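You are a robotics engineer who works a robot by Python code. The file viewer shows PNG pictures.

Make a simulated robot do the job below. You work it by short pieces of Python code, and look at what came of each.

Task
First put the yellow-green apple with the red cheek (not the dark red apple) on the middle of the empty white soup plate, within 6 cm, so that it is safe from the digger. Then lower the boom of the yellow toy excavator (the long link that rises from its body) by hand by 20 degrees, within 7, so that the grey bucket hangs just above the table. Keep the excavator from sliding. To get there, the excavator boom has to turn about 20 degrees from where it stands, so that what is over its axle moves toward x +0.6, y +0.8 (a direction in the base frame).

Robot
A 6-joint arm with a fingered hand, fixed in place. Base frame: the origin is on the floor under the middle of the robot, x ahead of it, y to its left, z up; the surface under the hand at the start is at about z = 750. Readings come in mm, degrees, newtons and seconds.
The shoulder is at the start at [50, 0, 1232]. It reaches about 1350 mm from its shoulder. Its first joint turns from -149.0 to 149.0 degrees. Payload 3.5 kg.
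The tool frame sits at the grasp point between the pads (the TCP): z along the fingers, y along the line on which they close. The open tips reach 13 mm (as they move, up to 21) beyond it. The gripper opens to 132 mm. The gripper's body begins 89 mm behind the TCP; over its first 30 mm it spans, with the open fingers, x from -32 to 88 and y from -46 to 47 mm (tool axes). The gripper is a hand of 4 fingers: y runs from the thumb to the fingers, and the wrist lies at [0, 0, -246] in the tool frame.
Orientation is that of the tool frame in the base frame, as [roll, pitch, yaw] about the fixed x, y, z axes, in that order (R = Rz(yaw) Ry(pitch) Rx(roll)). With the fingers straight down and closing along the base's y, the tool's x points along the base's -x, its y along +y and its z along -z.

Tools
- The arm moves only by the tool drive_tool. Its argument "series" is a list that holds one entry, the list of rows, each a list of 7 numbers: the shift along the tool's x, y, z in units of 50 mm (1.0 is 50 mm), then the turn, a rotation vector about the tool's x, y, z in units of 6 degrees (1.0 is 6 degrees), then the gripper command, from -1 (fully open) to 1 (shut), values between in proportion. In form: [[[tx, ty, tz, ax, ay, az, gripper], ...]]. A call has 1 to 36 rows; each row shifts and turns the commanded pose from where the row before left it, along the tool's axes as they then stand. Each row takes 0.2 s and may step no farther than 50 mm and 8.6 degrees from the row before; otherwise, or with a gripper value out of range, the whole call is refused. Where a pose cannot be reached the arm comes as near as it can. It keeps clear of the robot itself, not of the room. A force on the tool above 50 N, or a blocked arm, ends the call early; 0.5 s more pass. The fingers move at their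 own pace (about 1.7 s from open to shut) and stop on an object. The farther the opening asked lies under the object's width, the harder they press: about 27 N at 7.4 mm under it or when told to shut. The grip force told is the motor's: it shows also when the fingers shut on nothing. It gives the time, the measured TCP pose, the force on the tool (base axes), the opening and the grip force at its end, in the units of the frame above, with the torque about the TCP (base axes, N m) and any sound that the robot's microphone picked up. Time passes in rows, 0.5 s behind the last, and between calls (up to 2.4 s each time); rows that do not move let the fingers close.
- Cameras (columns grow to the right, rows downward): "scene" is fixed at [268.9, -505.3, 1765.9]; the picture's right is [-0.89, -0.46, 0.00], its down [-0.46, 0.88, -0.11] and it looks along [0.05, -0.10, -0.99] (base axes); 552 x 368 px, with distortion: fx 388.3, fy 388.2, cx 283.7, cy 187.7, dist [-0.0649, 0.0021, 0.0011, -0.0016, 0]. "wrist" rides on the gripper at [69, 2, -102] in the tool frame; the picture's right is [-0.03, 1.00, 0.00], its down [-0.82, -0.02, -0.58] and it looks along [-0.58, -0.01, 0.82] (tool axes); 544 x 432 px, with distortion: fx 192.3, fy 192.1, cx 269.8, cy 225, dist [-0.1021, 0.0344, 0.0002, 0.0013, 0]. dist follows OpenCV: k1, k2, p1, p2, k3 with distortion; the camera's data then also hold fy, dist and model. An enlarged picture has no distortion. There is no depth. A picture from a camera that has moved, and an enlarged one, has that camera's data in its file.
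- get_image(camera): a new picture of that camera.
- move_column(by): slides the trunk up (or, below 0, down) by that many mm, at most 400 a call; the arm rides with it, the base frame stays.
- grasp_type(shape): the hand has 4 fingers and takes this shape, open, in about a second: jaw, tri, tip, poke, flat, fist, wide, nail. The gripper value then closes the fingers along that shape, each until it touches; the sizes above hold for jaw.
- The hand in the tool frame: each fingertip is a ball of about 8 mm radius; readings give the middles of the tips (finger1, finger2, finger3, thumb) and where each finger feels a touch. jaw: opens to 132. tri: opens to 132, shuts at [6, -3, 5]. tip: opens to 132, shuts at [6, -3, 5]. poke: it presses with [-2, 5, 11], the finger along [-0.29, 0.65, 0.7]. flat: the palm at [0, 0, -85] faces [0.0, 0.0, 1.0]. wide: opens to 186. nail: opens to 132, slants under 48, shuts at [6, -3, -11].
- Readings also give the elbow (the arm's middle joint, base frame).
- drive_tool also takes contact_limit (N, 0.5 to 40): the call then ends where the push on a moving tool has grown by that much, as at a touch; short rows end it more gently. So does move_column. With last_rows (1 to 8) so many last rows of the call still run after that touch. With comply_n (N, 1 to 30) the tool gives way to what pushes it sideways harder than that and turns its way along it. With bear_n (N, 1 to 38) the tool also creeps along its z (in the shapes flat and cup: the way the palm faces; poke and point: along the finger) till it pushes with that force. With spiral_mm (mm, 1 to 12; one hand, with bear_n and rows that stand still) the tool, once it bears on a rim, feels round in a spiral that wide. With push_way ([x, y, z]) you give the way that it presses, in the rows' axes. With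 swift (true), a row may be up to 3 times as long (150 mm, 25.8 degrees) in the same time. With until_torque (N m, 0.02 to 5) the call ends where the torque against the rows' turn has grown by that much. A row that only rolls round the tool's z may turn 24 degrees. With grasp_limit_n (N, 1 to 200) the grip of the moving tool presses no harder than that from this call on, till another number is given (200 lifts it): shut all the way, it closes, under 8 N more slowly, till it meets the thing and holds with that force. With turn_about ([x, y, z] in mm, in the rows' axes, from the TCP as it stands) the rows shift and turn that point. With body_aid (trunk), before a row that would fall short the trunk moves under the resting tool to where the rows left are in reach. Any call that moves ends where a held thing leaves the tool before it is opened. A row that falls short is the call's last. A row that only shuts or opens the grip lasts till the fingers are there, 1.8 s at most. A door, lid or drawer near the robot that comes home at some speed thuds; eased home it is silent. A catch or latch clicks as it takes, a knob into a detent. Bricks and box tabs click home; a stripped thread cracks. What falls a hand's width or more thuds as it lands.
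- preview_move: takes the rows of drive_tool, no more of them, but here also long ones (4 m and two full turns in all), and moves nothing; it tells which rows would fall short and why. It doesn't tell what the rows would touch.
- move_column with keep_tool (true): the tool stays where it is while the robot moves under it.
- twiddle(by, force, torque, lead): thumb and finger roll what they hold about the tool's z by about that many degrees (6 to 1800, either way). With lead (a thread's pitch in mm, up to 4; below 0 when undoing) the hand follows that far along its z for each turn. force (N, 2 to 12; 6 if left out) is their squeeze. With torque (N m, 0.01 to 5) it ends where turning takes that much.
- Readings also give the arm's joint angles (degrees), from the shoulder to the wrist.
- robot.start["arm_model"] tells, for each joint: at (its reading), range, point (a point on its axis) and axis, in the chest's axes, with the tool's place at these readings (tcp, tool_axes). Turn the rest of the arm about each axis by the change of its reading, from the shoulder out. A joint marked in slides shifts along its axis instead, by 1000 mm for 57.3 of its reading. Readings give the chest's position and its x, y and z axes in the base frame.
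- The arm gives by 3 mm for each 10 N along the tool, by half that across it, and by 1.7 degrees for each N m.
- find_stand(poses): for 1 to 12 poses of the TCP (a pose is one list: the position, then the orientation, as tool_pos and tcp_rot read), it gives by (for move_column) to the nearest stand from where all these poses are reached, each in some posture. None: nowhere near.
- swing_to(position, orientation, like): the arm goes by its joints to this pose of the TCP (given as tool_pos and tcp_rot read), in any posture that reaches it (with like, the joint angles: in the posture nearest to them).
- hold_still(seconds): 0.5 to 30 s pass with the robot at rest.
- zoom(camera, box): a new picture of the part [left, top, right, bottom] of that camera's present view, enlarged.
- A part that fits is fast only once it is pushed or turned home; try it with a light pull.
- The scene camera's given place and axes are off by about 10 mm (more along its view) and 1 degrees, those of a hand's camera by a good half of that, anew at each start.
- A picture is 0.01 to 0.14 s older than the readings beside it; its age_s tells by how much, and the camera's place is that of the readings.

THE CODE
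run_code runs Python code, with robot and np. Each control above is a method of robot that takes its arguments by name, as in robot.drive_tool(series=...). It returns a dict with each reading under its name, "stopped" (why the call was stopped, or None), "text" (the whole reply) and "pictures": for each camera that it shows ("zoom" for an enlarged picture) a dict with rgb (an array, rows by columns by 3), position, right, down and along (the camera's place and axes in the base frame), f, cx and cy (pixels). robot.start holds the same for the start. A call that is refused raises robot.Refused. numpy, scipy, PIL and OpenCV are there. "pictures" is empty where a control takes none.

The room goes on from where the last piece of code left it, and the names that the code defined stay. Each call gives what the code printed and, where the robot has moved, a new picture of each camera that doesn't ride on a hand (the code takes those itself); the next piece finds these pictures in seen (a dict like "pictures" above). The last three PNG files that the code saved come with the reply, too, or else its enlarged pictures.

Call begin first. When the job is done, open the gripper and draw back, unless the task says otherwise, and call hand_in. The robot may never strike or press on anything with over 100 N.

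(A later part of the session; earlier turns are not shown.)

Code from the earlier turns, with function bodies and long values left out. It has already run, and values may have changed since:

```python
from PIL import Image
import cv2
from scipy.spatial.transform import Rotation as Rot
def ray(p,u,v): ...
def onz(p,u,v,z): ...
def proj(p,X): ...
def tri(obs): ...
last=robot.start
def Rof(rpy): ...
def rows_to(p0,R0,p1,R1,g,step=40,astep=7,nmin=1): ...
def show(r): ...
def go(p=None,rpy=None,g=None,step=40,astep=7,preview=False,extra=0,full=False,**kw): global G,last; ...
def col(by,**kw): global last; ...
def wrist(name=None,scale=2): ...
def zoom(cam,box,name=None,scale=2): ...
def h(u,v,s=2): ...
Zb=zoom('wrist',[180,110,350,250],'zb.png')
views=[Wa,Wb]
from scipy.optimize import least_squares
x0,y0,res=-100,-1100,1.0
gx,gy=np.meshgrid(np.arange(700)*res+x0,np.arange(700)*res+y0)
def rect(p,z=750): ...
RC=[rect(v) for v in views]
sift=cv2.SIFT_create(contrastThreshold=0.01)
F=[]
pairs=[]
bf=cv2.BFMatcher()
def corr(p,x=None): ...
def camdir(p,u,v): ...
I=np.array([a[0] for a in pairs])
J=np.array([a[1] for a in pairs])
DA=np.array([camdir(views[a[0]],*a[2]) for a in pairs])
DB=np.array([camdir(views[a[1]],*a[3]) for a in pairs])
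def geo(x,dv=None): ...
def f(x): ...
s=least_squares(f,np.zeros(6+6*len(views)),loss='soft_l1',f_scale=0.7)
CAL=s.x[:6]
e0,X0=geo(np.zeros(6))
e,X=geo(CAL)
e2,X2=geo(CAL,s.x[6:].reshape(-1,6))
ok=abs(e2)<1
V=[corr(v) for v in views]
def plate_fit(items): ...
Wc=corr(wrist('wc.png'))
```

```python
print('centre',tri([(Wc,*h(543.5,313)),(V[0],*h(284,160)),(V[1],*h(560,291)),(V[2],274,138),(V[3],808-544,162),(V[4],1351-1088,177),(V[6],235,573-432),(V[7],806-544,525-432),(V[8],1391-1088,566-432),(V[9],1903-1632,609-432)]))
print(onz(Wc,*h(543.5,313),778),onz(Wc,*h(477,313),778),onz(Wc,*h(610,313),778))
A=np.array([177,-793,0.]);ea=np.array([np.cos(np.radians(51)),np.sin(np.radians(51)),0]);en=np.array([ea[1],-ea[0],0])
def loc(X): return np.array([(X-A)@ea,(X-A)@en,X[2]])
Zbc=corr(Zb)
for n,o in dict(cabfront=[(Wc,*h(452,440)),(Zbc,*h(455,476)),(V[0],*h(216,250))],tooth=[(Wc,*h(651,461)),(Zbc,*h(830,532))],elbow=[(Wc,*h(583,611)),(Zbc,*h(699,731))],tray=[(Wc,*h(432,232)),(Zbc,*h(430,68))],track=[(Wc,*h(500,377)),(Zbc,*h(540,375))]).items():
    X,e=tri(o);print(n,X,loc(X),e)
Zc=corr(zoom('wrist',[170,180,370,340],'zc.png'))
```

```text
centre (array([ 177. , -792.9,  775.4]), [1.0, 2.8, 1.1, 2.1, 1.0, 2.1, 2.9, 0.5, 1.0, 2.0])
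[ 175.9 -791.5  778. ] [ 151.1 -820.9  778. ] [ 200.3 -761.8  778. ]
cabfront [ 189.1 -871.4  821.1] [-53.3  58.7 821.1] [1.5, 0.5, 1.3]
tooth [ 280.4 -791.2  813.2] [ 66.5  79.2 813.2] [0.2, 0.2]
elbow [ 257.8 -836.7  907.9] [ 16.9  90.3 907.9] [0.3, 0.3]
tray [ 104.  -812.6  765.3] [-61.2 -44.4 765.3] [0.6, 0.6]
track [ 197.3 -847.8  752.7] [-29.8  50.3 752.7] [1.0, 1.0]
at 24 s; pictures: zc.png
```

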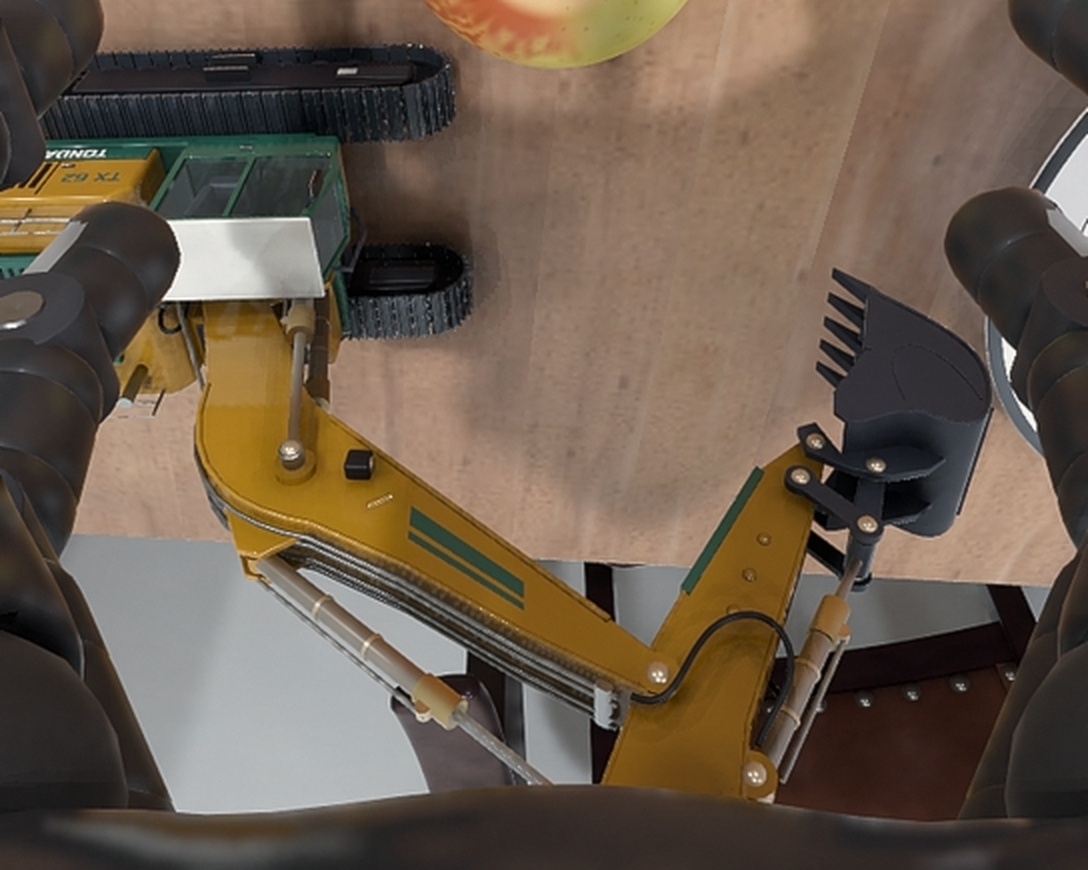

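```python
go([177,-793,900],[180,0,141],extra=1)
col(-60,contact_limit=5)
Wd=corr(wrist())
Zd=corr(zoom('wrist',[170,200,370,360],'zd.png'))
col(781-last['tool_pos'][2],contact_limit=5)
We=corr(wrist('we.png'))
print(last['text'])
```

```text
{'clock': 24.2, 'stopped': None, 'tool_pos': [178.6, -792.8, 900.4], 'tcp_rot': [-179.9, 0.1, 140.5], 'ft_force': [0.3, -0.6, 0.0], 'moment': [-0.03, 0.02, -0.03], 'finger_gap': 110.9, 'finger_force': 0.1, 'joint angles': [80.8, 0.0, 8.8, 9.7, 0.0, -89.9, -131.3], 'trunk travel left (down, up)': [-812.0, 158.0]}
{'clock': 28.4, 'stopped': None, 'tool_pos': [178.4, -794.2, 840.4], 'tcp_rot': [-180.0, 0.1, 140.5], 'ft_force': [-0.3, -0.7, 0.4], 'moment': [0.02, -0.01, -0.01], 'finger_gap': 110.9, 'finger_force': 0.0, 'joint angles': [80.9, 0.0, 8.9, 9.7, 0.0, -89.9, -131.4], 'trunk travel left (down, up)': [-752.0, 218.0]}
{'clock': 32.6, 'stopped': None, 'tool_pos': [178.3, -793.3, 781.3], 'tcp_rot': [-180.0, 0.1, 140.5], 'ft_force': [-0.4, 0.0, 0.2], 'moment': [-0.02, 0.02, 0.01], 'finger_gap': 110.9, 'finger_force': 0.1, 'joint angles': [80.8, 0.0, 8.9, 9.7, 0.0, -89.9, -131.4], 'trunk travel left (down, up)': [-692.0, 278.0]}
clock: 32.6
tool_pos: [178.3, -793.3, 781.3]
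tcp_rot: [-180.0, 0.1, 140.5]
ft_force: [-0.4, 0.0, 0.2]
moment: [-0.02, 0.02, 0.01]
finger_gap: 110.9
finger_force: 0.1
shape: jaw
fingertips: [[18.2, 62.6, 6.0], [-18.5, 63.2, 6.9], [-18.5, -62.8, 6.7], [17.8, -63.5, 4.8]]
joint angles: [80.8, 0.0, 8.9, 9.7, 0.0, -89.9, -131.4]
elbow: [161.6, -692.7, 1028.2]
trunk travel left (down, up): [-692.0, 278.0]
chest position: [0.1, 0.5, 1027.8]
chest axes: [[1.0, 0.0, 0.0], [0.0, 1.0, 0.0], [0.0, 0.0, 1.0]]
at 33 s; pictures: scene, zd.png, we.png
```

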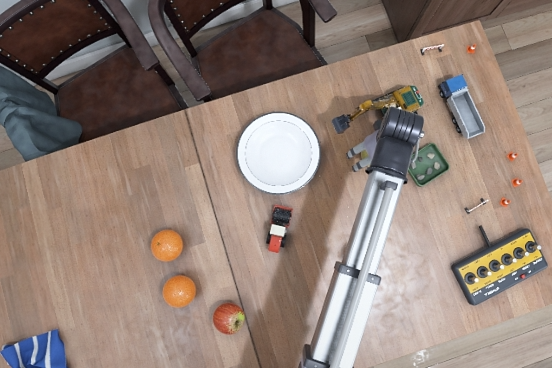

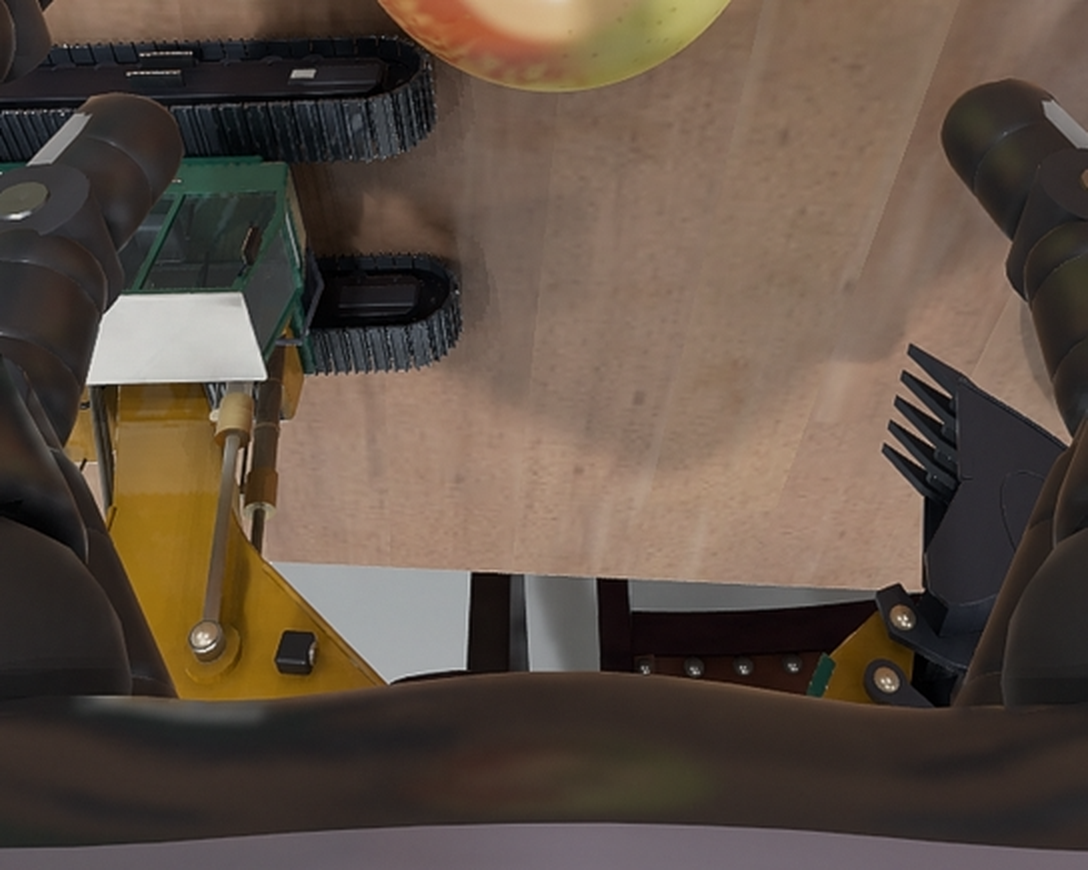

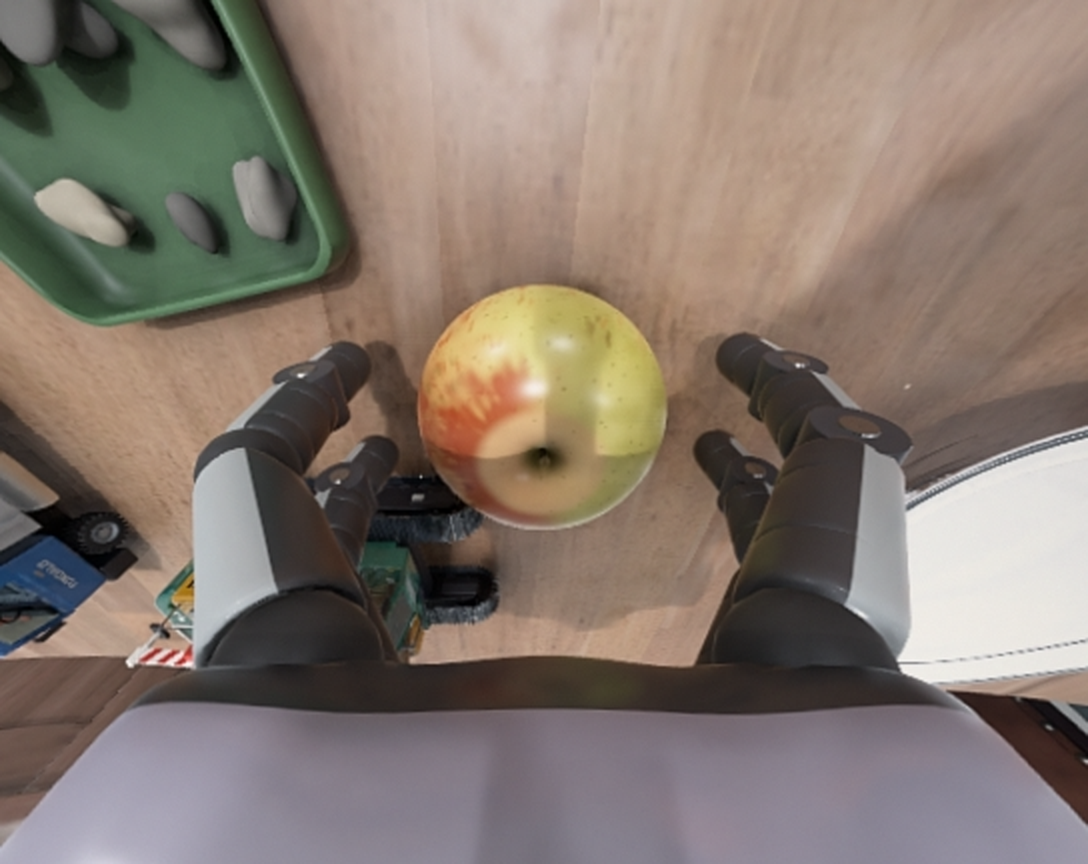

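```python
G=1.0
last=robot.drive_tool(series=[[[0,0,0,0,0,0,1.0]]*4],grasp_limit_n=12)
print(last['text'])
col(25)
last=robot.hold_still(seconds=0.5);print(last['text'])
Wf=corr(wrist('wf.png'))
```

```text
clock: 36.0
tool_pos: [178.4, -793.3, 781.2]
tcp_rot: [-180.0, 0.1, 140.5]
ft_force: [-0.1, -0.5, 0.6]
mean force: [-0.14, -0.01, 0.0]
moment: [-0.02, -0.08, 0.0]
finger_gap: 62.3
finger_force: 11.9
shape: jaw
fingertips: [[18.4, 39.6, 5.4], [-17.6, 35.3, 5.0], [-18.7, -38.6, 5.2], [18.7, -40.7, 5.4]]
touch: [[15.7, 34.0, 5.8], [-15.6, 31.8, 4.5], [-16.3, -32.9, 4.2], [17.1, -35.9, 2.7]]
joint angles: [80.8, 0.0, 8.9, 9.7, 0.1, -89.9, -131.4]
elbow: [161.6, -692.7, 1028.2]
joints allow a turn about the tool's z of: [300.0, -40.0]
trunk travel left (down, up): [-692.0, 278.0]
chest position: [0.1, 0.4, 1027.8]
chest axes: [[1.0, 0.0, 0.0], [0.0, 1.0, 0.0001], [0.0, -0.0001, 1.0]]
{'clock': 37.1, 'stopped': None, 'tool_pos': [178.6, -793.9, 806.8], 'tcp_rot': [-180.0, 0.1, 140.5], 'ft_force': [0.3, -0.2, -1.5], 'moment': [0.01, -0.01, 0.0], 'finger_gap': 62.3, 'finger_force': 11.6, 'joint angles': [80.8, 0.0, 8.9, 9.7, 0.1, -89.9, -131.4], 'trunk travel left (down, up)': [-717.0, 253.0]}
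clock: 37.6
tool_pos: [178.6, -793.9, 806.8]
tcp_rot: [-180.0, 0.1, 140.5]
ft_force: [-0.3, -0.2, -1.0]
mean force: [0.01, 0.36, -1.65]
moment: [0.03, 0.01, 0.02]
finger_gap: 62.3
finger_force: 12.3
shape: jaw
fingertips: [[18.4, 39.6, 5.4], [-17.6, 35.3, 5.0], [-18.7, -38.6, 5.2], [18.7, -40.7, 5.4]]
touch: [[15.8, 34.1, 4.2], [-15.8, 32.2, 3.9], [-15.8, -34.1, 4.1], [17.6, -36.0, 3.6]]
joint angles: [80.8, 0.0, 8.9, 9.7, 0.1, -89.9, -131.4]
elbow: [163.1, -693.4, 1055.6]
trunk travel left (down, up): [-717.0, 253.0]
chest position: [0.6, 0.0, 1052.4]
chest axes: [[1.0, 0.0, 0.0], [0.0, 1.0, 0.0001], [0.0, -0.0001, 1.0]]
at 38 s; pictures: scene, wf.png
```

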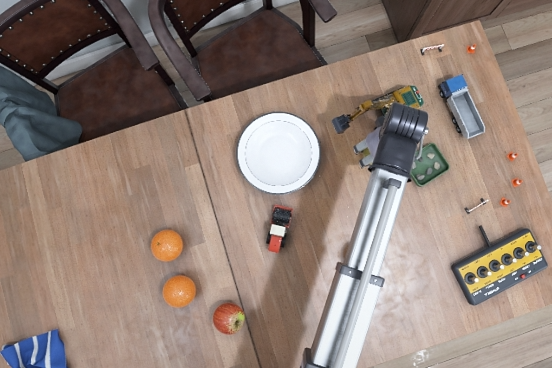

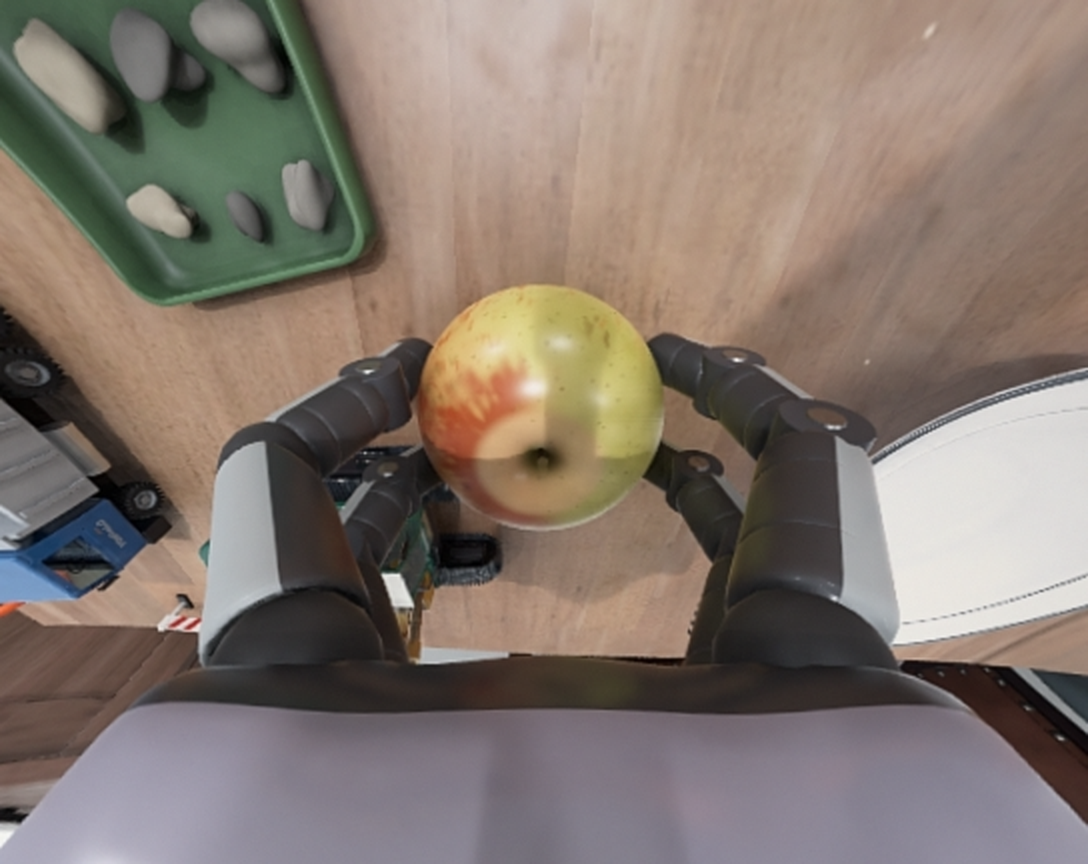

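```python
col(190)
go([400,-677,last['tool_pos'][2]],[180,0,141],step=25,extra=1)
col(-160)
Wg=corr(wrist('wg.png'))
```

```text
{'clock': 40.0, 'stopped': None, 'tool_pos': [178.7, -794.0, 998.1], 'tcp_rot': [-180.0, 0.1, 140.5], 'ft_force': [-1.1, -1.1, -2.3], 'moment': [0.0, -0.02, 0.0], 'finger_gap': 62.3, 'finger_force': 12.6, 'joint angles': [80.8, 0.0, 8.9, 9.7, 0.0, -89.9, -131.4], 'trunk travel left (down, up)': [-907.0, 63.0]}
{'clock': 43.1, 'stopped': None, 'tool_pos': [399.2, -673.3, 997.0], 'tcp_rot': [-179.9, 0.1, 141.5], 'ft_force': [0.3, 0.6, -1.8], 'moment': [-0.01, 0.0, -0.01], 'finger_gap': 62.3, 'finger_force': 11.4, 'joint angles': [62.6, 0.0, 7.6, 8.4, -0.1, -89.9, -114.2], 'trunk travel left (down, up)': [-907.0, 63.0]}
{'clock': 45.5, 'stopped': None, 'tool_pos': [400.1, -675.6, 836.0], 'tcp_rot': [-179.9, 0.1, 141.5], 'ft_force': [0.7, -0.7, -2.9], 'moment': [-0.01, 0.01, 0.01], 'finger_gap': 62.3, 'finger_force': 11.5, 'joint angles': [62.6, 0.0, 7.6, 8.4, -0.1, -89.9, -114.2], 'trunk travel left (down, up)': [-747.0, 223.0]}
at 46 s; pictures: scene, wg.png
```

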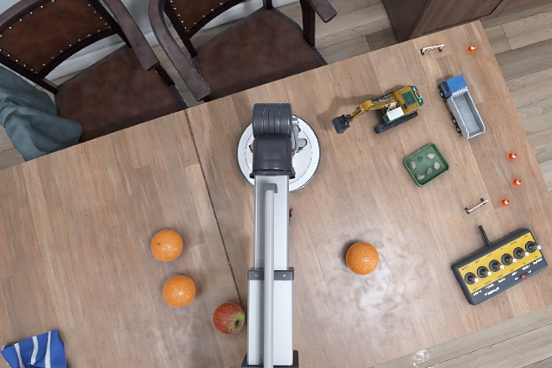

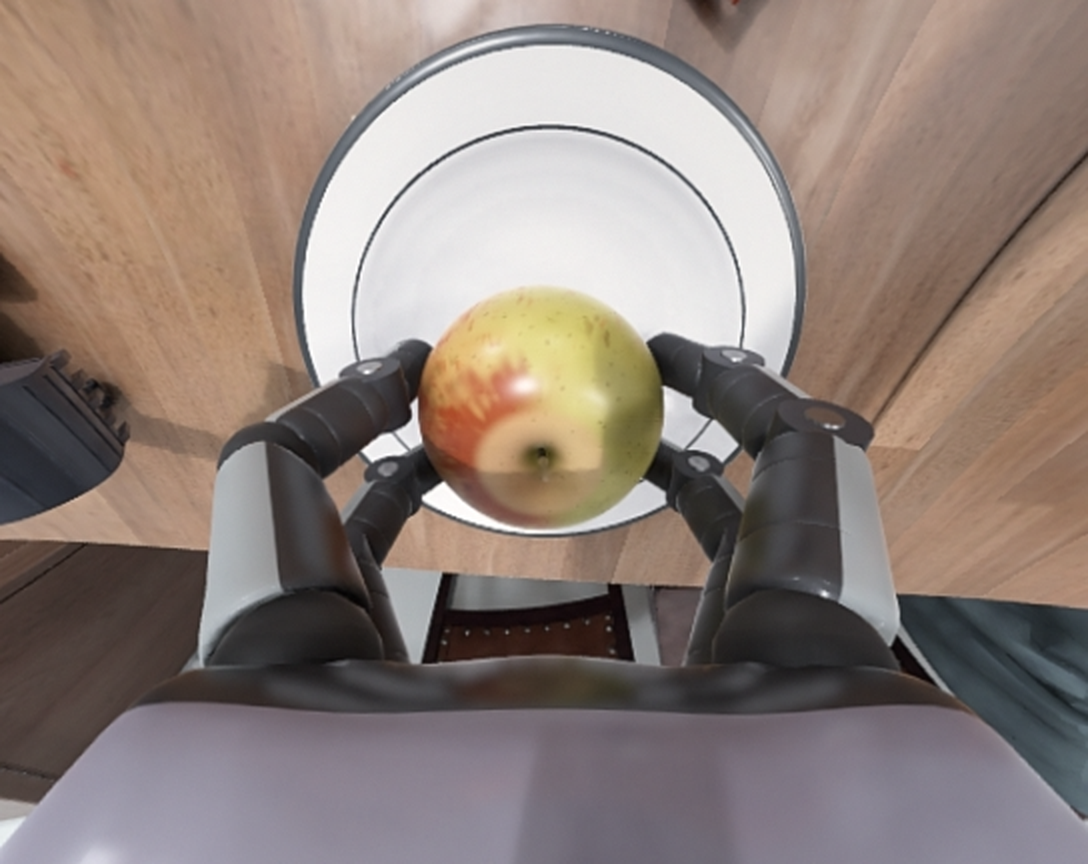

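```python
print(plate_fit([(Wg,[h(293,290),h(806,280),h(550,24),h(545,537),h(350,122)]),(V[0],[h(447,275),h(686,270),h(567,153),h(563,399)]),(V[5],[(1718-1632,75),(1845-1632,130),(1757-1632,36),(1805-1632,177)])]))
col(-36,contact_limit=3)
for i in range(7):
    r=col(-3,contact_limit=2.5)
    r=robot.hold_still(seconds=0.5);last=r;print(r['tool_pos'],r['mean force'])
    if r['mean force'][2]>-0.3: break
print(last['text'])
Wh=corr(wrist('wh.png'))
```

```text
(array([ 401.5, -676.4,  783.1,  107.7]), array([-1.2,  1.5, -0.4,  0.5, -0.8,  0.2,  1.5, -1.1,  2.7, -2.8,  1. ,
       -2.4,  1.3]))
{'clock': 48.3, 'stopped': None, 'tool_pos': [398.4, -676.2, 800.1], 'tcp_rot': [-179.9, 0.1, 141.5], 'ft_force': [1.1, 0.3, -1.5], 'moment': [0.0, 0.01, -0.01], 'finger_gap': 62.3, 'finger_force': 12.0, 'joint angles': [62.6, 0.0, 7.6, 8.4, -0.1, -89.9, -114.1], 'trunk travel left (down, up)': [-711.0, 259.0]}
{'clock': 49.0, 'stopped': None, 'tool_pos': [398.5, -675.7, 797.2], 'tcp_rot': [-179.9, 0.1, 141.5], 'ft_force': [-0.5, 0.0, -2.3], 'moment': [-0.02, 0.01, -0.01], 'finger_gap': 62.3, 'finger_force': 12.1, 'joint angles': [62.6, 0.0, 7.6, 8.4, -0.1, -89.9, -114.1], 'trunk travel left (down, up)': [-708.0, 262.0]}
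[398.5, -675.7, 797.4] [0.33, -0.44, -1.81]
{'clock': 50.2, 'stopped': None, 'tool_pos': [399.1, -676.3, 795.1], 'tcp_rot': [-179.9, 0.1, 141.5], 'ft_force': [-0.5, -0.2, -1.2], 'moment': [0.01, 0.0, -0.02], 'finger_gap': 62.3, 'finger_force': 11.8, 'joint angles': [62.6, 0.0, 7.6, 8.4, -0.1, -89.9, -114.1], 'trunk travel left (down, up)': [-705.0, 265.0]}
[399.1, -676.3, 795.3] [-0.33, 0.3, -2.01]
{'clock': 51.4, 'stopped': None, 'tool_pos': [398.7, -675.0, 791.7], 'tcp_rot': [-179.9, 0.1, 141.5], 'ft_force': [0.3, 0.1, -1.3], 'moment': [0.01, 0.02, -0.04], 'finger_gap': 62.3, 'finger_force': 11.7, 'joint angles': [62.6, 0.0, 7.6, 8.4, -0.1, -89.9, -114.1], 'trunk travel left (down, up)': [-702.0, 268.0]}
[398.7, -675.0, 791.9] [-0.25, 0.2, -2.11]
{'clock': 52.8, 'stopped': None, 'tool_pos': [398.7, -674.8, 788.7], 'tcp_rot': [-179.9, 0.1, 141.5], 'ft_force': [-0.1, -0.8, -1.7], 'moment': [0.01, 0.0, 0.0], 'finger_gap': 62.3, 'finger_force': 12.0, 'joint angles': [62.6, 0.0, 7.6, 8.4, -0.1, -89.9, -114.1], 'trunk travel left (down, up)': [-699.0, 271.0]}
[398.7, -674.7, 788.7] [0.3, -0.16, -2.1]
{'clock': 54.3, 'stopped': 'the force on the tool changed by as much as was asked; the commanded pose is now the measured one', 'tool_pos': [398.9, -674.3, 788.3], 'tcp_rot': [-179.9, 0.0, 141.5], 'ft_force': [0.0, -1.0, -1.9], 'moment': [-0.02, 0.0, 0.0], 'finger_gap': 62.2, 'finger_force': 12.4, 'joint angles': [62.6, 0.0, 7.6, 8.4, -0.1, -89.9, -114.1], 'trunk travel left (down, up)': [-699.0, 271.0]}
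[399.0, -674.5, 788.2] [0.23, -0.16, -1.87]
{'clock': 55.7, 'stopped': 'the force on the tool changed by as much as was asked; the commanded pose is now the measured one', 'tool_pos': [398.9, -674.4, 787.9], 'tcp_rot': [-179.9, 0.0, 141.5], 'ft_force': [1.0, -0.8, -1.8], 'moment': [0.01, -0.02, 0.01], 'finger_gap': 61.9, 'finger_force': 12.3, 'joint angles': [62.6, 0.0, 7.6, 8.4, -0.1, -89.9, -114.1], 'trunk travel left (down, up)': [-698.0, 272.0]}
[399.0, -674.5, 787.8] [-0.07, 0.02, -1.57]
{'clock': 57.1, 'stopped': 'the force on the tool changed by as much as was asked; the commanded pose is now the measured one', 'tool_pos': [398.3, -675.6, 786.5], 'tcp_rot': [-179.8, 0.0, 141.5], 'ft_force': [0.1, -1.1, -2.1], 'moment': [-0.01, -0.08, 0.01], 'finger_gap': 62.1, 'finger_force': 12.1, 'joint angles': [62.6, 0.0, 7.6, 8.4, -0.1, -89.9, -114.1], 'trunk travel left (down, up)': [-698.0, 272.0]}
[398.3, -675.7, 786.4] [0.17, -0.02, -1.85]
clock: 57.6
tool_pos: [398.3, -675.7, 786.4]
tcp_rot: [-179.9, 0.1, 141.5]
ft_force: [-0.6, 0.4, -1.4]
mean force: [0.17, -0.02, -1.85]
moment: [0.0, -0.02, 0.02]
finger_gap: 62.1
finger_force: 12.0
shape: jaw
fingertips: [[18.3, 37.2, 5.3], [-17.6, 35.3, 5.0], [-18.7, -38.6, 5.2], [17.8, -41.3, 4.2]]
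touch: [[15.7, 34.3, 4.2], [-16.1, 31.4, 4.2], [-16.4, -34.0, 3.9], [17.5, -35.2, 3.0]]
joint angles: [62.6, 0.0, 7.6, 8.4, -0.1, -89.9, -114.1]
elbow: [353.1, -587.7, 1032.7]
trunk travel left (down, up): [-698.0, 272.0]
chest position: [0.5, 0.6, 1034.3]
chest axes: [[1.0, 0.0, -0.0001], [0.0, 1.0, 0.0002], [0.0001, -0.0002, 1.0]]
at 58 s; pictures: scene, wh.png
```

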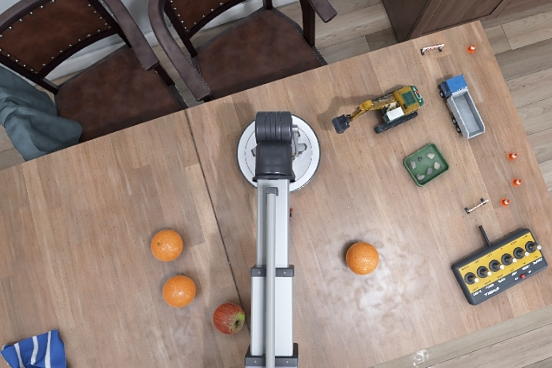

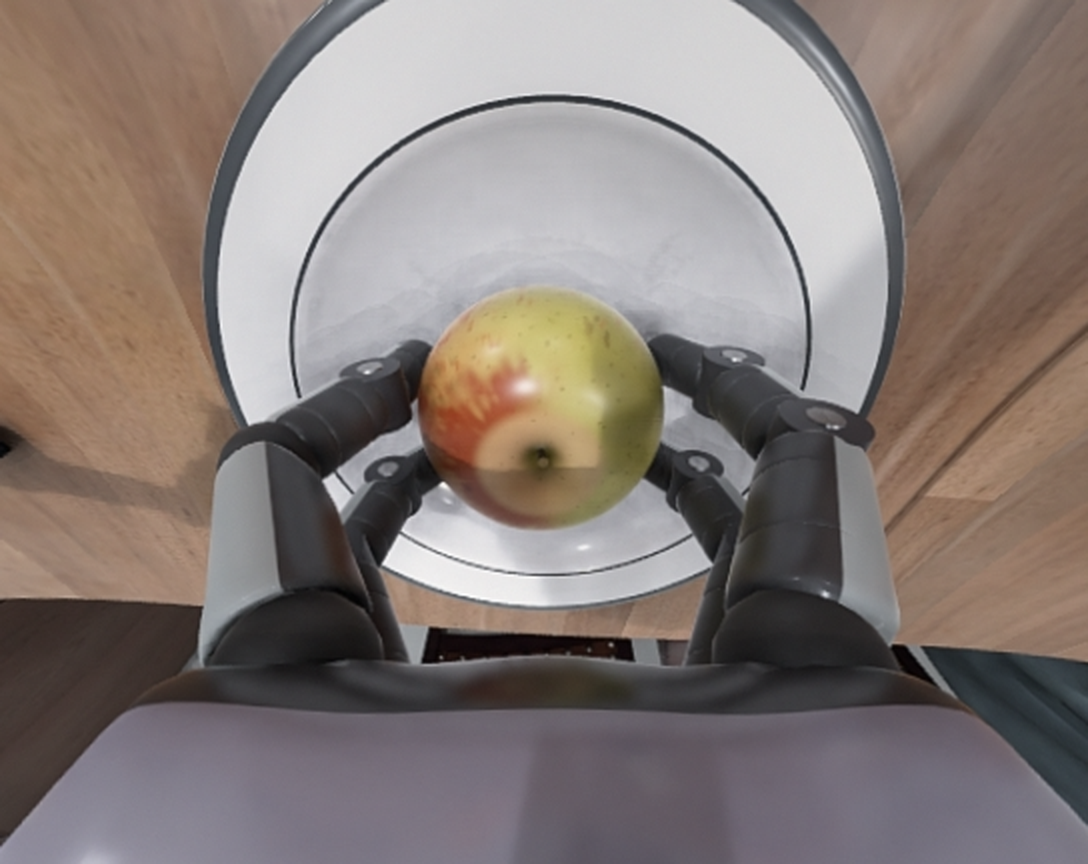

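```python
col(-1)
last=robot.hold_still(seconds=0.5);print(last['tool_pos'],last['mean force'])
last=robot.drive_tool(series=[[[0,0,0,0,0,0,g] for g in (0.05,-0.05,-0.15,-0.25,-0.35,-0.45,-0.5,-0.5)]]);G=-0.5;print(last['text'])
Wi=corr(wrist('wi.png'))
col(60,contact_limit=5)
col(150)
Wj=corr(wrist('wj.png'))
```

```text
{'clock': 58.1, 'stopped': None, 'tool_pos': [399.6, -674.3, 787.0], 'tcp_rot': [-179.8, 0.1, 141.5], 'ft_force': [0.1, -0.7, 3.5], 'moment': [0.0, 0.0, -0.01], 'finger_gap': 62.1, 'finger_force': 11.7, 'joint angles': [62.6, 0.0, 7.6, 8.4, -0.1, -89.9, -114.1], 'trunk travel left (down, up)': [-697.0, 273.0]}
[399.6, -674.3, 786.9] [0.13, -0.71, 4.45]
clock: 62.4
tool_pos: [399.7, -674.4, 786.6]
tcp_rot: [-179.9, 0.1, 141.5]
ft_force: [0.5, -0.1, 0.5]
mean force: [0.11, -0.01, 0.76]
moment: [0.02, -0.01, 0.0]
finger_gap: 97.3
finger_force: 0.1
shape: jaw
fingertips: [[18.1, 57.1, 5.6], [-18.1, 56.4, 5.5], [-18.0, -56.9, 4.6], [17.6, -57.1, 4.9]]
joint angles: [62.6, 0.0, 7.6, 8.4, -0.1, -89.9, -114.1]
elbow: [351.8, -583.8, 1033.5]
joints allow a turn about the tool's z of: [280.0, -50.0]
trunk travel left (down, up): [-698.0, 272.0]
chest position: [-0.2, 0.3, 1032.7]
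chest axes: [[1.0, 0.0, 0.0], [0.0, 1.0, 0.0], [0.0, 0.0, 1.0]]
{'clock': 66.6, 'stopped': None, 'tool_pos': [398.3, -676.3, 846.7], 'tcp_rot': [-179.8, 0.1, 141.5], 'ft_force': [-0.2, -0.1, 0.8], 'moment': [0.0, 0.0, -0.01], 'finger_gap': 97.3, 'finger_force': 0.1, 'joint angles': [62.6, 0.0, 7.6, 8.4, -0.1, -89.9, -114.1], 'trunk travel left (down, up)': [-758.0, 212.0]}
{'clock': 68.6, 'stopped': None, 'tool_pos': [398.8, -675.4, 997.3], 'tcp_rot': [-179.8, 0.1, 141.5], 'ft_force': [-0.8, -0.2, -0.6], 'moment': [0.01, 0.01, 0.0], 'finger_gap': 97.4, 'finger_force': 0.1, 'joint angles': [62.6, 0.0, 7.6, 8.4, -0.1, -89.9, -114.1], 'trunk travel left (down, up)': [-908.0, 62.0]}
at 69 s; pictures: scene, wi.png, wj.png
```

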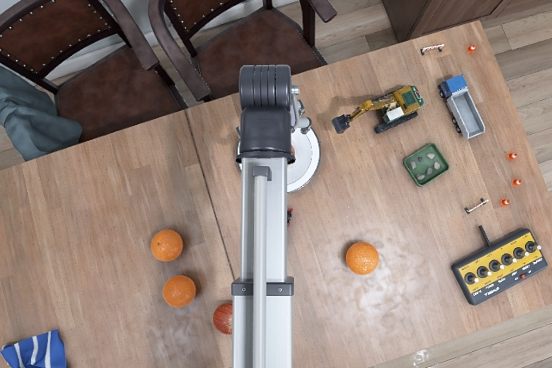

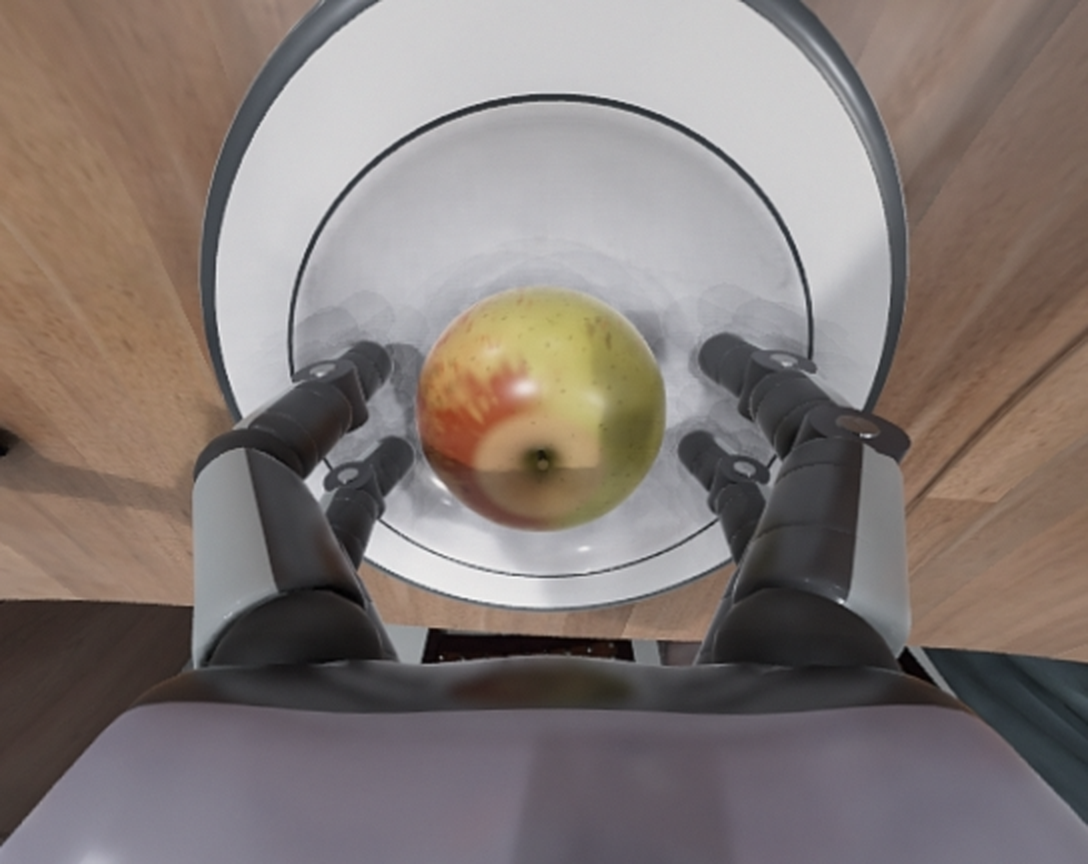

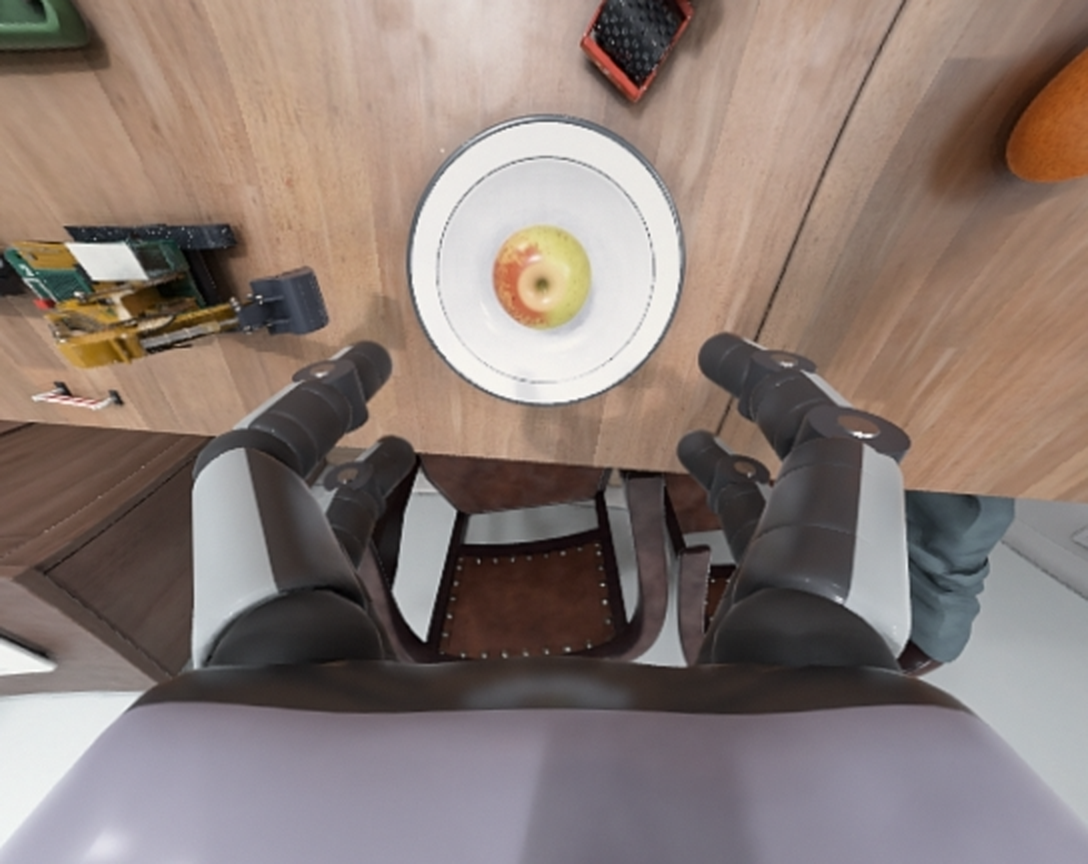

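```python
PTS={}
for n,o in dict(cylpin=[(Zbc,*h(448,627)),(Zc,*h(290,452)),(Zd,*h(204,638))],elbow=[(Zbc,*h(699,731)),(Zc,*h(657,673))],bpin=[(Zbc,*h(807,627)),(Zc,*h(816,441)),(Zd,*h(901,617))],tooth=[(Zbc,*h(830,532)),(Zc,*h(835,269)),(Zd,*h(909,344))],bcyl=[(Zbc,*h(760,772)),(Zc,*h(755,774))],link=[(Zbc,*h(849,642)),(Zc,*h(876,465))],cab=[(Zbc,*h(455,476)),(Zc,*h(313,218)),(Zd,*h(243,293))]).items():
    X,e=tri(o);PTS[n]=X;print(n,X,loc(X),e)
def W(a,n,z): return A+ea*a+en*n+np.array([0,0,z])
go(g=-1,extra=2)
go(W(-30,130,997),[180,0,-30],preview=True)
go(W(-30,130,997),[180,0,53],preview=True)
```

```text
cylpin [ 209.3 -887.5  866.4] [-53.2  84.6 866.4] [1.4, 0.7, 1.0]
elbow [ 255.6 -835.5  911.3] [ 16.4  87.8 911.3] [0.3, 0.3]
bpin [ 275.7 -806.1  863.3] [ 51.9  84.9 863.3] [0.0, 0.3, 0.3]
tooth [ 279.8 -791.   814.3] [ 66.2  78.7 814.3] [0.1, 0.3, 0.4]
bcyl [ 264.3 -825.1  927.5] [ 30.   88.1 927.5] [0.5, 0.5]
link [ 284.7 -798.4  867.7] [ 63.6  87.  867.7] [0.1, 0.1]
cab [ 188.9 -872.3  819.6] [-54.1  59.1 819.6] [1.1, 0.2, 1.2]
{'clock': 70.0, 'stopped': None, 'tool_pos': [399.0, -674.6, 996.7], 'tcp_rot': [-179.9, 0.1, 141.5], 'ft_force': [0.4, 0.3, 0.5], 'moment': [-0.05, 0.01, -0.02], 'finger_gap': 131.9, 'finger_force': 0.1, 'joint angles': [62.6, 0.0, 7.6, 8.4, -0.1, -89.9, -114.1], 'trunk travel left (down, up)': [-908.0, 62.0]}
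every row is in reach
fingertips at the last pose, as now bent (base frame): [[238.0, -972.0, 991.0], [207.0, -954.0, 991.0], [281.0, -826.0, 992.0], [312.0, -844.0, 992.0]]
every row is in reach
fingertips at the last pose, as now bent (base frame): [[329.0, -929.0, 991.0], [307.0, -958.0, 991.0], [189.0, -869.0, 992.0], [211.0, -840.0, 992.0]]
at 70 s; pictures: scene
```

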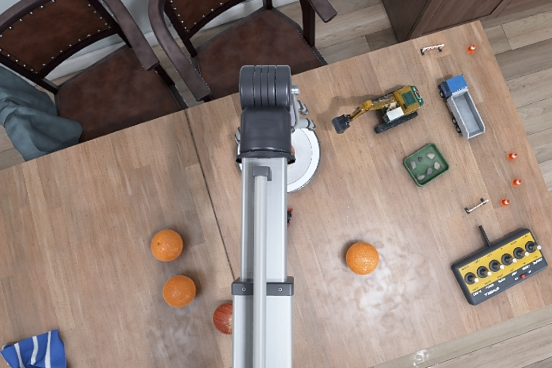

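```python
col(20)
go(W(-10,95,1017),[180,0,51],extra=1,full=True)
Wk=corr(wrist())
uv=proj(Wk,W(-20,95,850))[0];print(uv)
Zk=corr(zoom('wrist',[int(uv[0]-110),max(0,int(uv[1]-120)),int(uv[0]+110),int(uv[1]+90)],'zk.png'))
go(W(-40,170,1017),[180,0,-39],extra=1,full=True)
Wl=corr(wrist('wl.png'))
uv=proj(Wl,W(-30,95,840))[0];print(uv)
Zl=corr(zoom('wrist',[int(uv[0]-95),int(uv[1]-75),int(uv[0]+95),int(uv[1]+75)],'zl.png'))
```

```text
{'clock': 70.9, 'stopped': None, 'tool_pos': [399.8, -675.4, 1016.2], 'tcp_rot': [-179.9, 0.1, 141.5], 'ft_force': [0.0, -0.2, 0.5], 'moment': [0.05, -0.01, 0.0], 'finger_gap': 131.9, 'finger_force': 0.1, 'joint angles': [62.6, 0.0, 7.6, 8.4, -0.1, -89.9, -114.1], 'trunk travel left (down, up)': [-928.0, 42.0]}
clock: 74.1
tool_pos: [244.5, -861.3, 1016.7]
tcp_rot: [179.9, 0.0, 50.8]
ft_force: [0.2, 0.1, 0.4]
moment: [0.01, 0.0, 0.0]
finger_gap: 131.9
finger_force: 0.1
shape: jaw
fingertips: [[17.0, 74.3, 5.8], [-18.3, 73.1, 6.2], [-17.8, -74.0, 5.0], [18.0, -74.9, 5.2]]
joint angles: [77.3, 0.0, 11.2, 11.9, 0.0, -89.9, -38.2]
elbow: [222.1, -761.4, 1262.2]
joints allow a turn about the tool's z of: [210.0, -130.0]
trunk travel left (down, up): [-928.0, 42.0]
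chest position: [0.4, 0.5, 1262.8]
chest axes: [[1.0, 0.0, 0.0], [0.0, 1.0, -0.0001], [0.0, 0.0001, 1.0]]
[270.6 154.1]
clock: 77.0
tool_pos: [284.0, -930.7, 1015.0]
tcp_rot: [-179.9, -0.1, -38.8]
ft_force: [-0.9, 0.3, -1.0]
moment: [0.02, -0.02, -0.01]
finger_gap: 131.9
finger_force: 0.1
shape: jaw
fingertips: [[17.0, 74.3, 5.8], [-18.3, 73.1, 6.2], [-17.8, -74.0, 5.0], [18.0, -74.9, 5.2]]
joint angles: [75.9, 0.0, 13.4, 14.0, 0.1, -90.0, 52.9]
elbow: [259.8, -836.4, 1262.2]
joints allow a turn about the tool's z of: [120.0, -220.0]
trunk travel left (down, up): [-928.0, 42.0]
chest position: [0.4, 0.1, 1262.8]
chest axes: [[1.0, 0.0, 0.0], [0.0, 1.0, 0.0002], [0.0, -0.0002, 1.0]]
[265.1 194.5]
at 77 s; pictures: scene, zk.png, wl.png, zl.png
```

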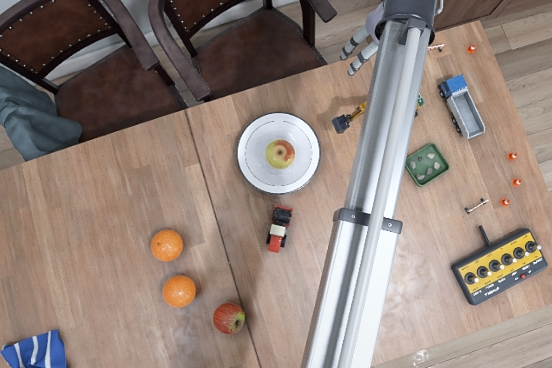

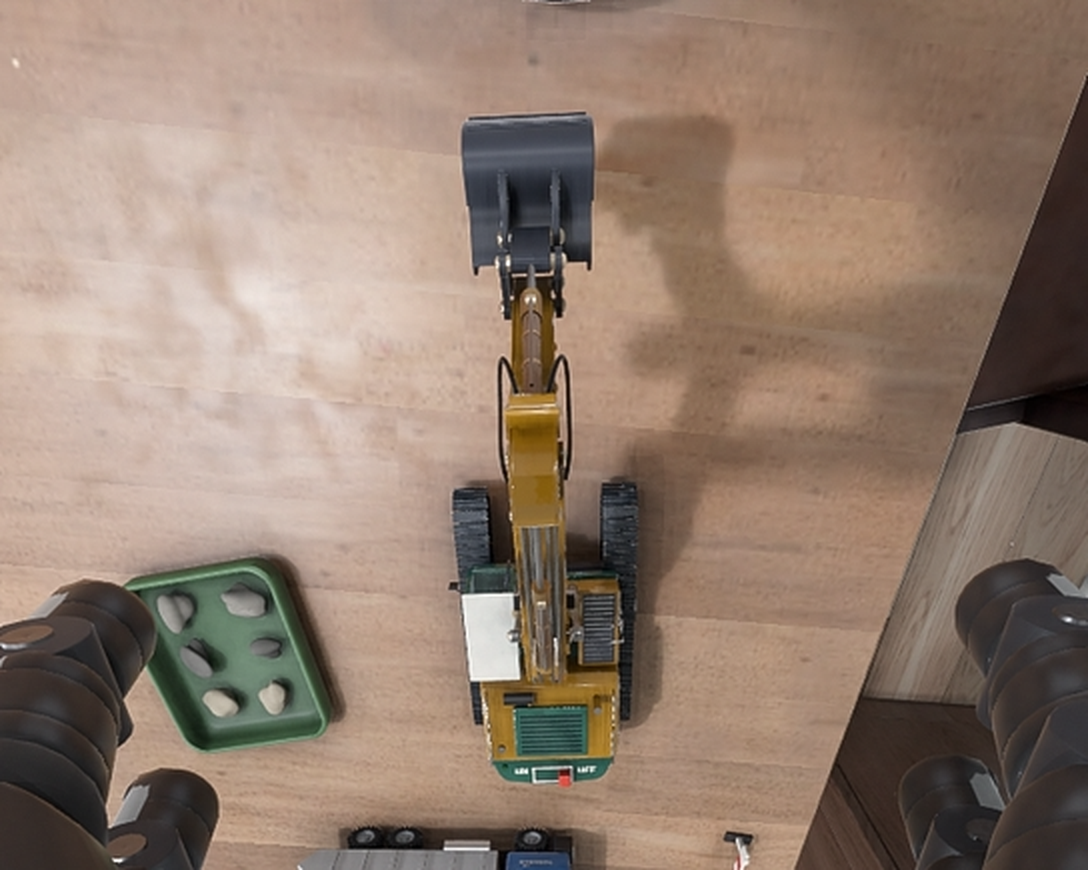

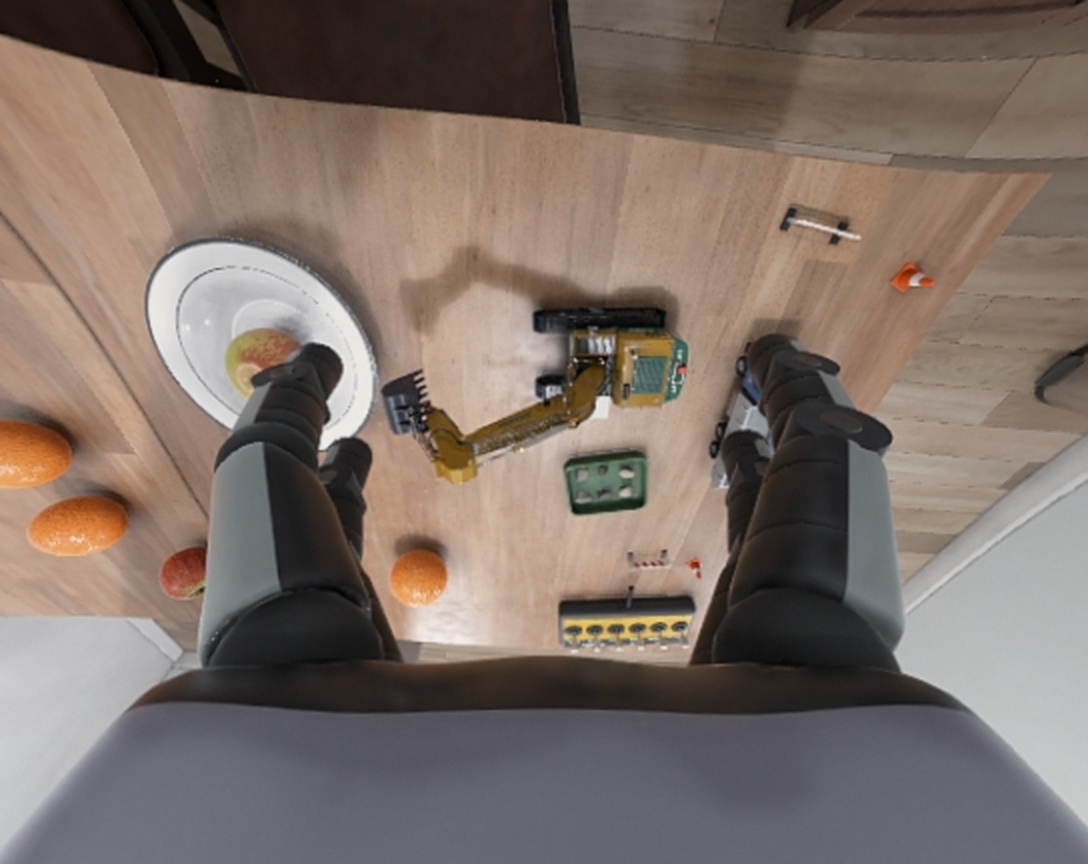

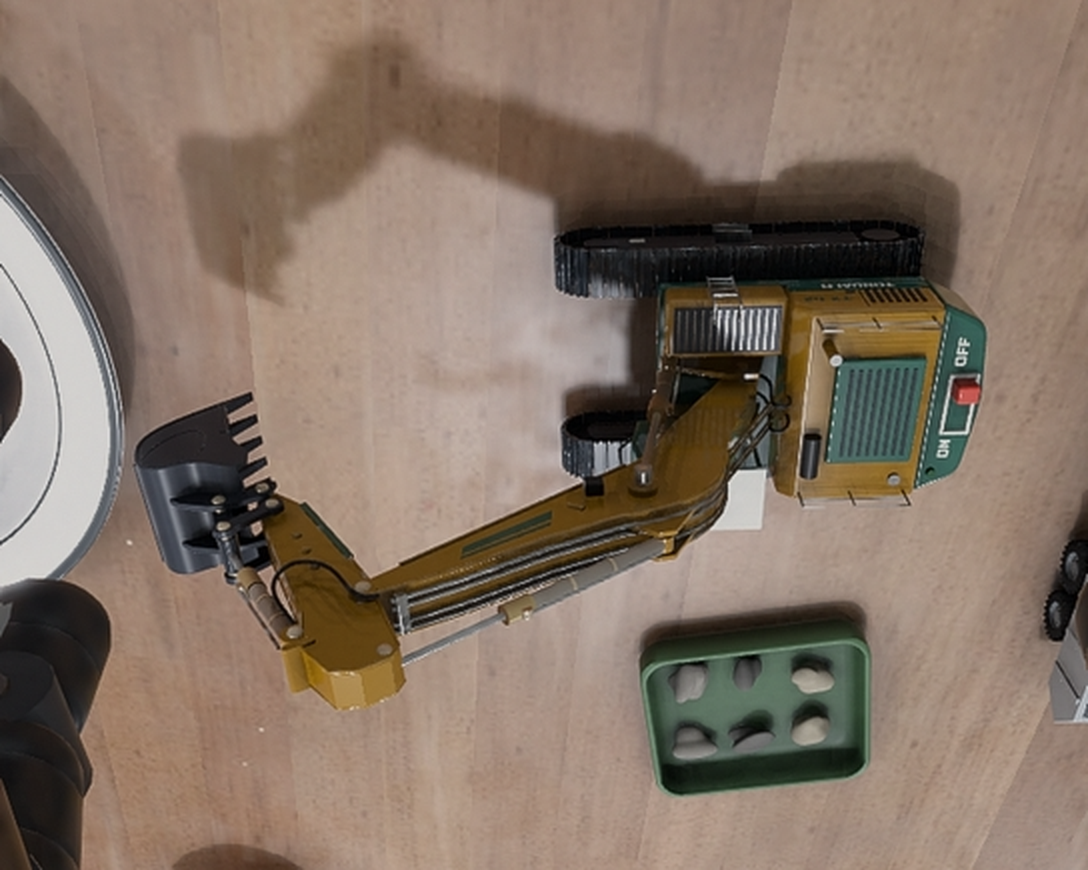

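```python
def onn(p,u,v,n):
    o,d=ray(p,u,v);t=(n-(o-A)@en)/(d@en);return o+t*d
for n,(u,v,z) in dict(bl=(463,135,850),br=(593,130,850),sl=(507,405,935),sr=(558,405,935),tl=(513,525,935),tr=(557,525,935),trackl=(454,490,765),trackr=(637,484,765),trackl2=(473,722,765),trackr2=(632,718,765),bml=(520,650,875),bmr=(568,650,875)).items():
    print(n,loc(onz(Zk,*h(u,v),z)))
for n,(u,v,nn) in dict(foot=(735,372,104),cyl=(644,478,107),elbow=(363,587,103),toppin=(384,650,103),bpin=(262,488,106),bcyl=(292,632,103),tooth=(251,393,115)).items():
    print(n,loc(onn(Zl,*h(u,v),nn)))
go(W(-70,200,1016),[180,0,-39],extra=1)
col(-90,contact_limit=6)
Wm=corr(wrist('wm.png'))
uv=proj(Wm,W(-75,100,810))[0];print(uv)
Zm=corr(zoom('wrist',[int(uv[0]-50),int(uv[1]-40),int(uv[0]+50),int(uv[1]+40)],'zm.png'))
uv=proj(Wm,W(-30,100,840))[0];print(uv)
Zm2=corr(zoom('wrist',[int(uv[0]-120),int(uv[1]-90),int(uv[0]+120),int(uv[1]+90)],'zm2.png'))
```

```text
bl [ 81.9  73.2 850. ]
br [ 82.3 108.5 850. ]
sl [ 27.9  86.6 935. ]
sr [ 27.8  97.9 935. ]
tl [  2.   86.8 935. ]
tr [  1.9  97.5 935. ]
trackl [-29.7  51.6 765. ]
trackr [-28.4 134.6 765. ]
trackl2 [-151.    51.1  765. ]
trackr2 [-149.8  138.5  765. ]
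bml [-58.1  84.2 875. ]
bmr [-58.4 101.3 875. ]
foot [-87.7 104.  804.8]
cyl [-55.7 107.  879.8]
elbow [  9.1 103.  922.7]
toppin [  0.8 103.  945.9]
bpin [ 41.5 106.  882. ]
bcyl [ 21.2 103.  939.6]
tooth [ 52.6 115.  843.5]
{'clock': 78.1, 'stopped': None, 'tool_pos': [286.8, -972.0, 1015.9], 'tcp_rot': [179.9, 0.3, -38.9], 'ft_force': [0.3, -0.1, -0.5], 'moment': [0.02, -0.01, 0.01], 'finger_gap': 131.9, 'finger_force': 0.1, 'joint angles': [76.2, 0.0, 14.6, 15.3, -0.3, -90.2, 52.8], 'trunk travel left (down, up)': [-928.0, 42.0]}
{'clock': 84.2, 'stopped': None, 'tool_pos': [287.0, -972.0, 926.3], 'tcp_rot': [179.9, 0.3, -38.9], 'ft_force': [-0.2, 0.6, 0.5], 'moment': [0.03, -0.01, 0.04], 'finger_gap': 131.9, 'finger_force': 0.1, 'joint angles': [76.3, 0.0, 14.6, 15.2, -0.3, -90.2, 52.8], 'trunk travel left (down, up)': [-838.0, 132.0]}
[274.9 226.9]
[240.6 241.1]
at 84 s; pictures: scene, wm.png, zm.png, zm2.png
```

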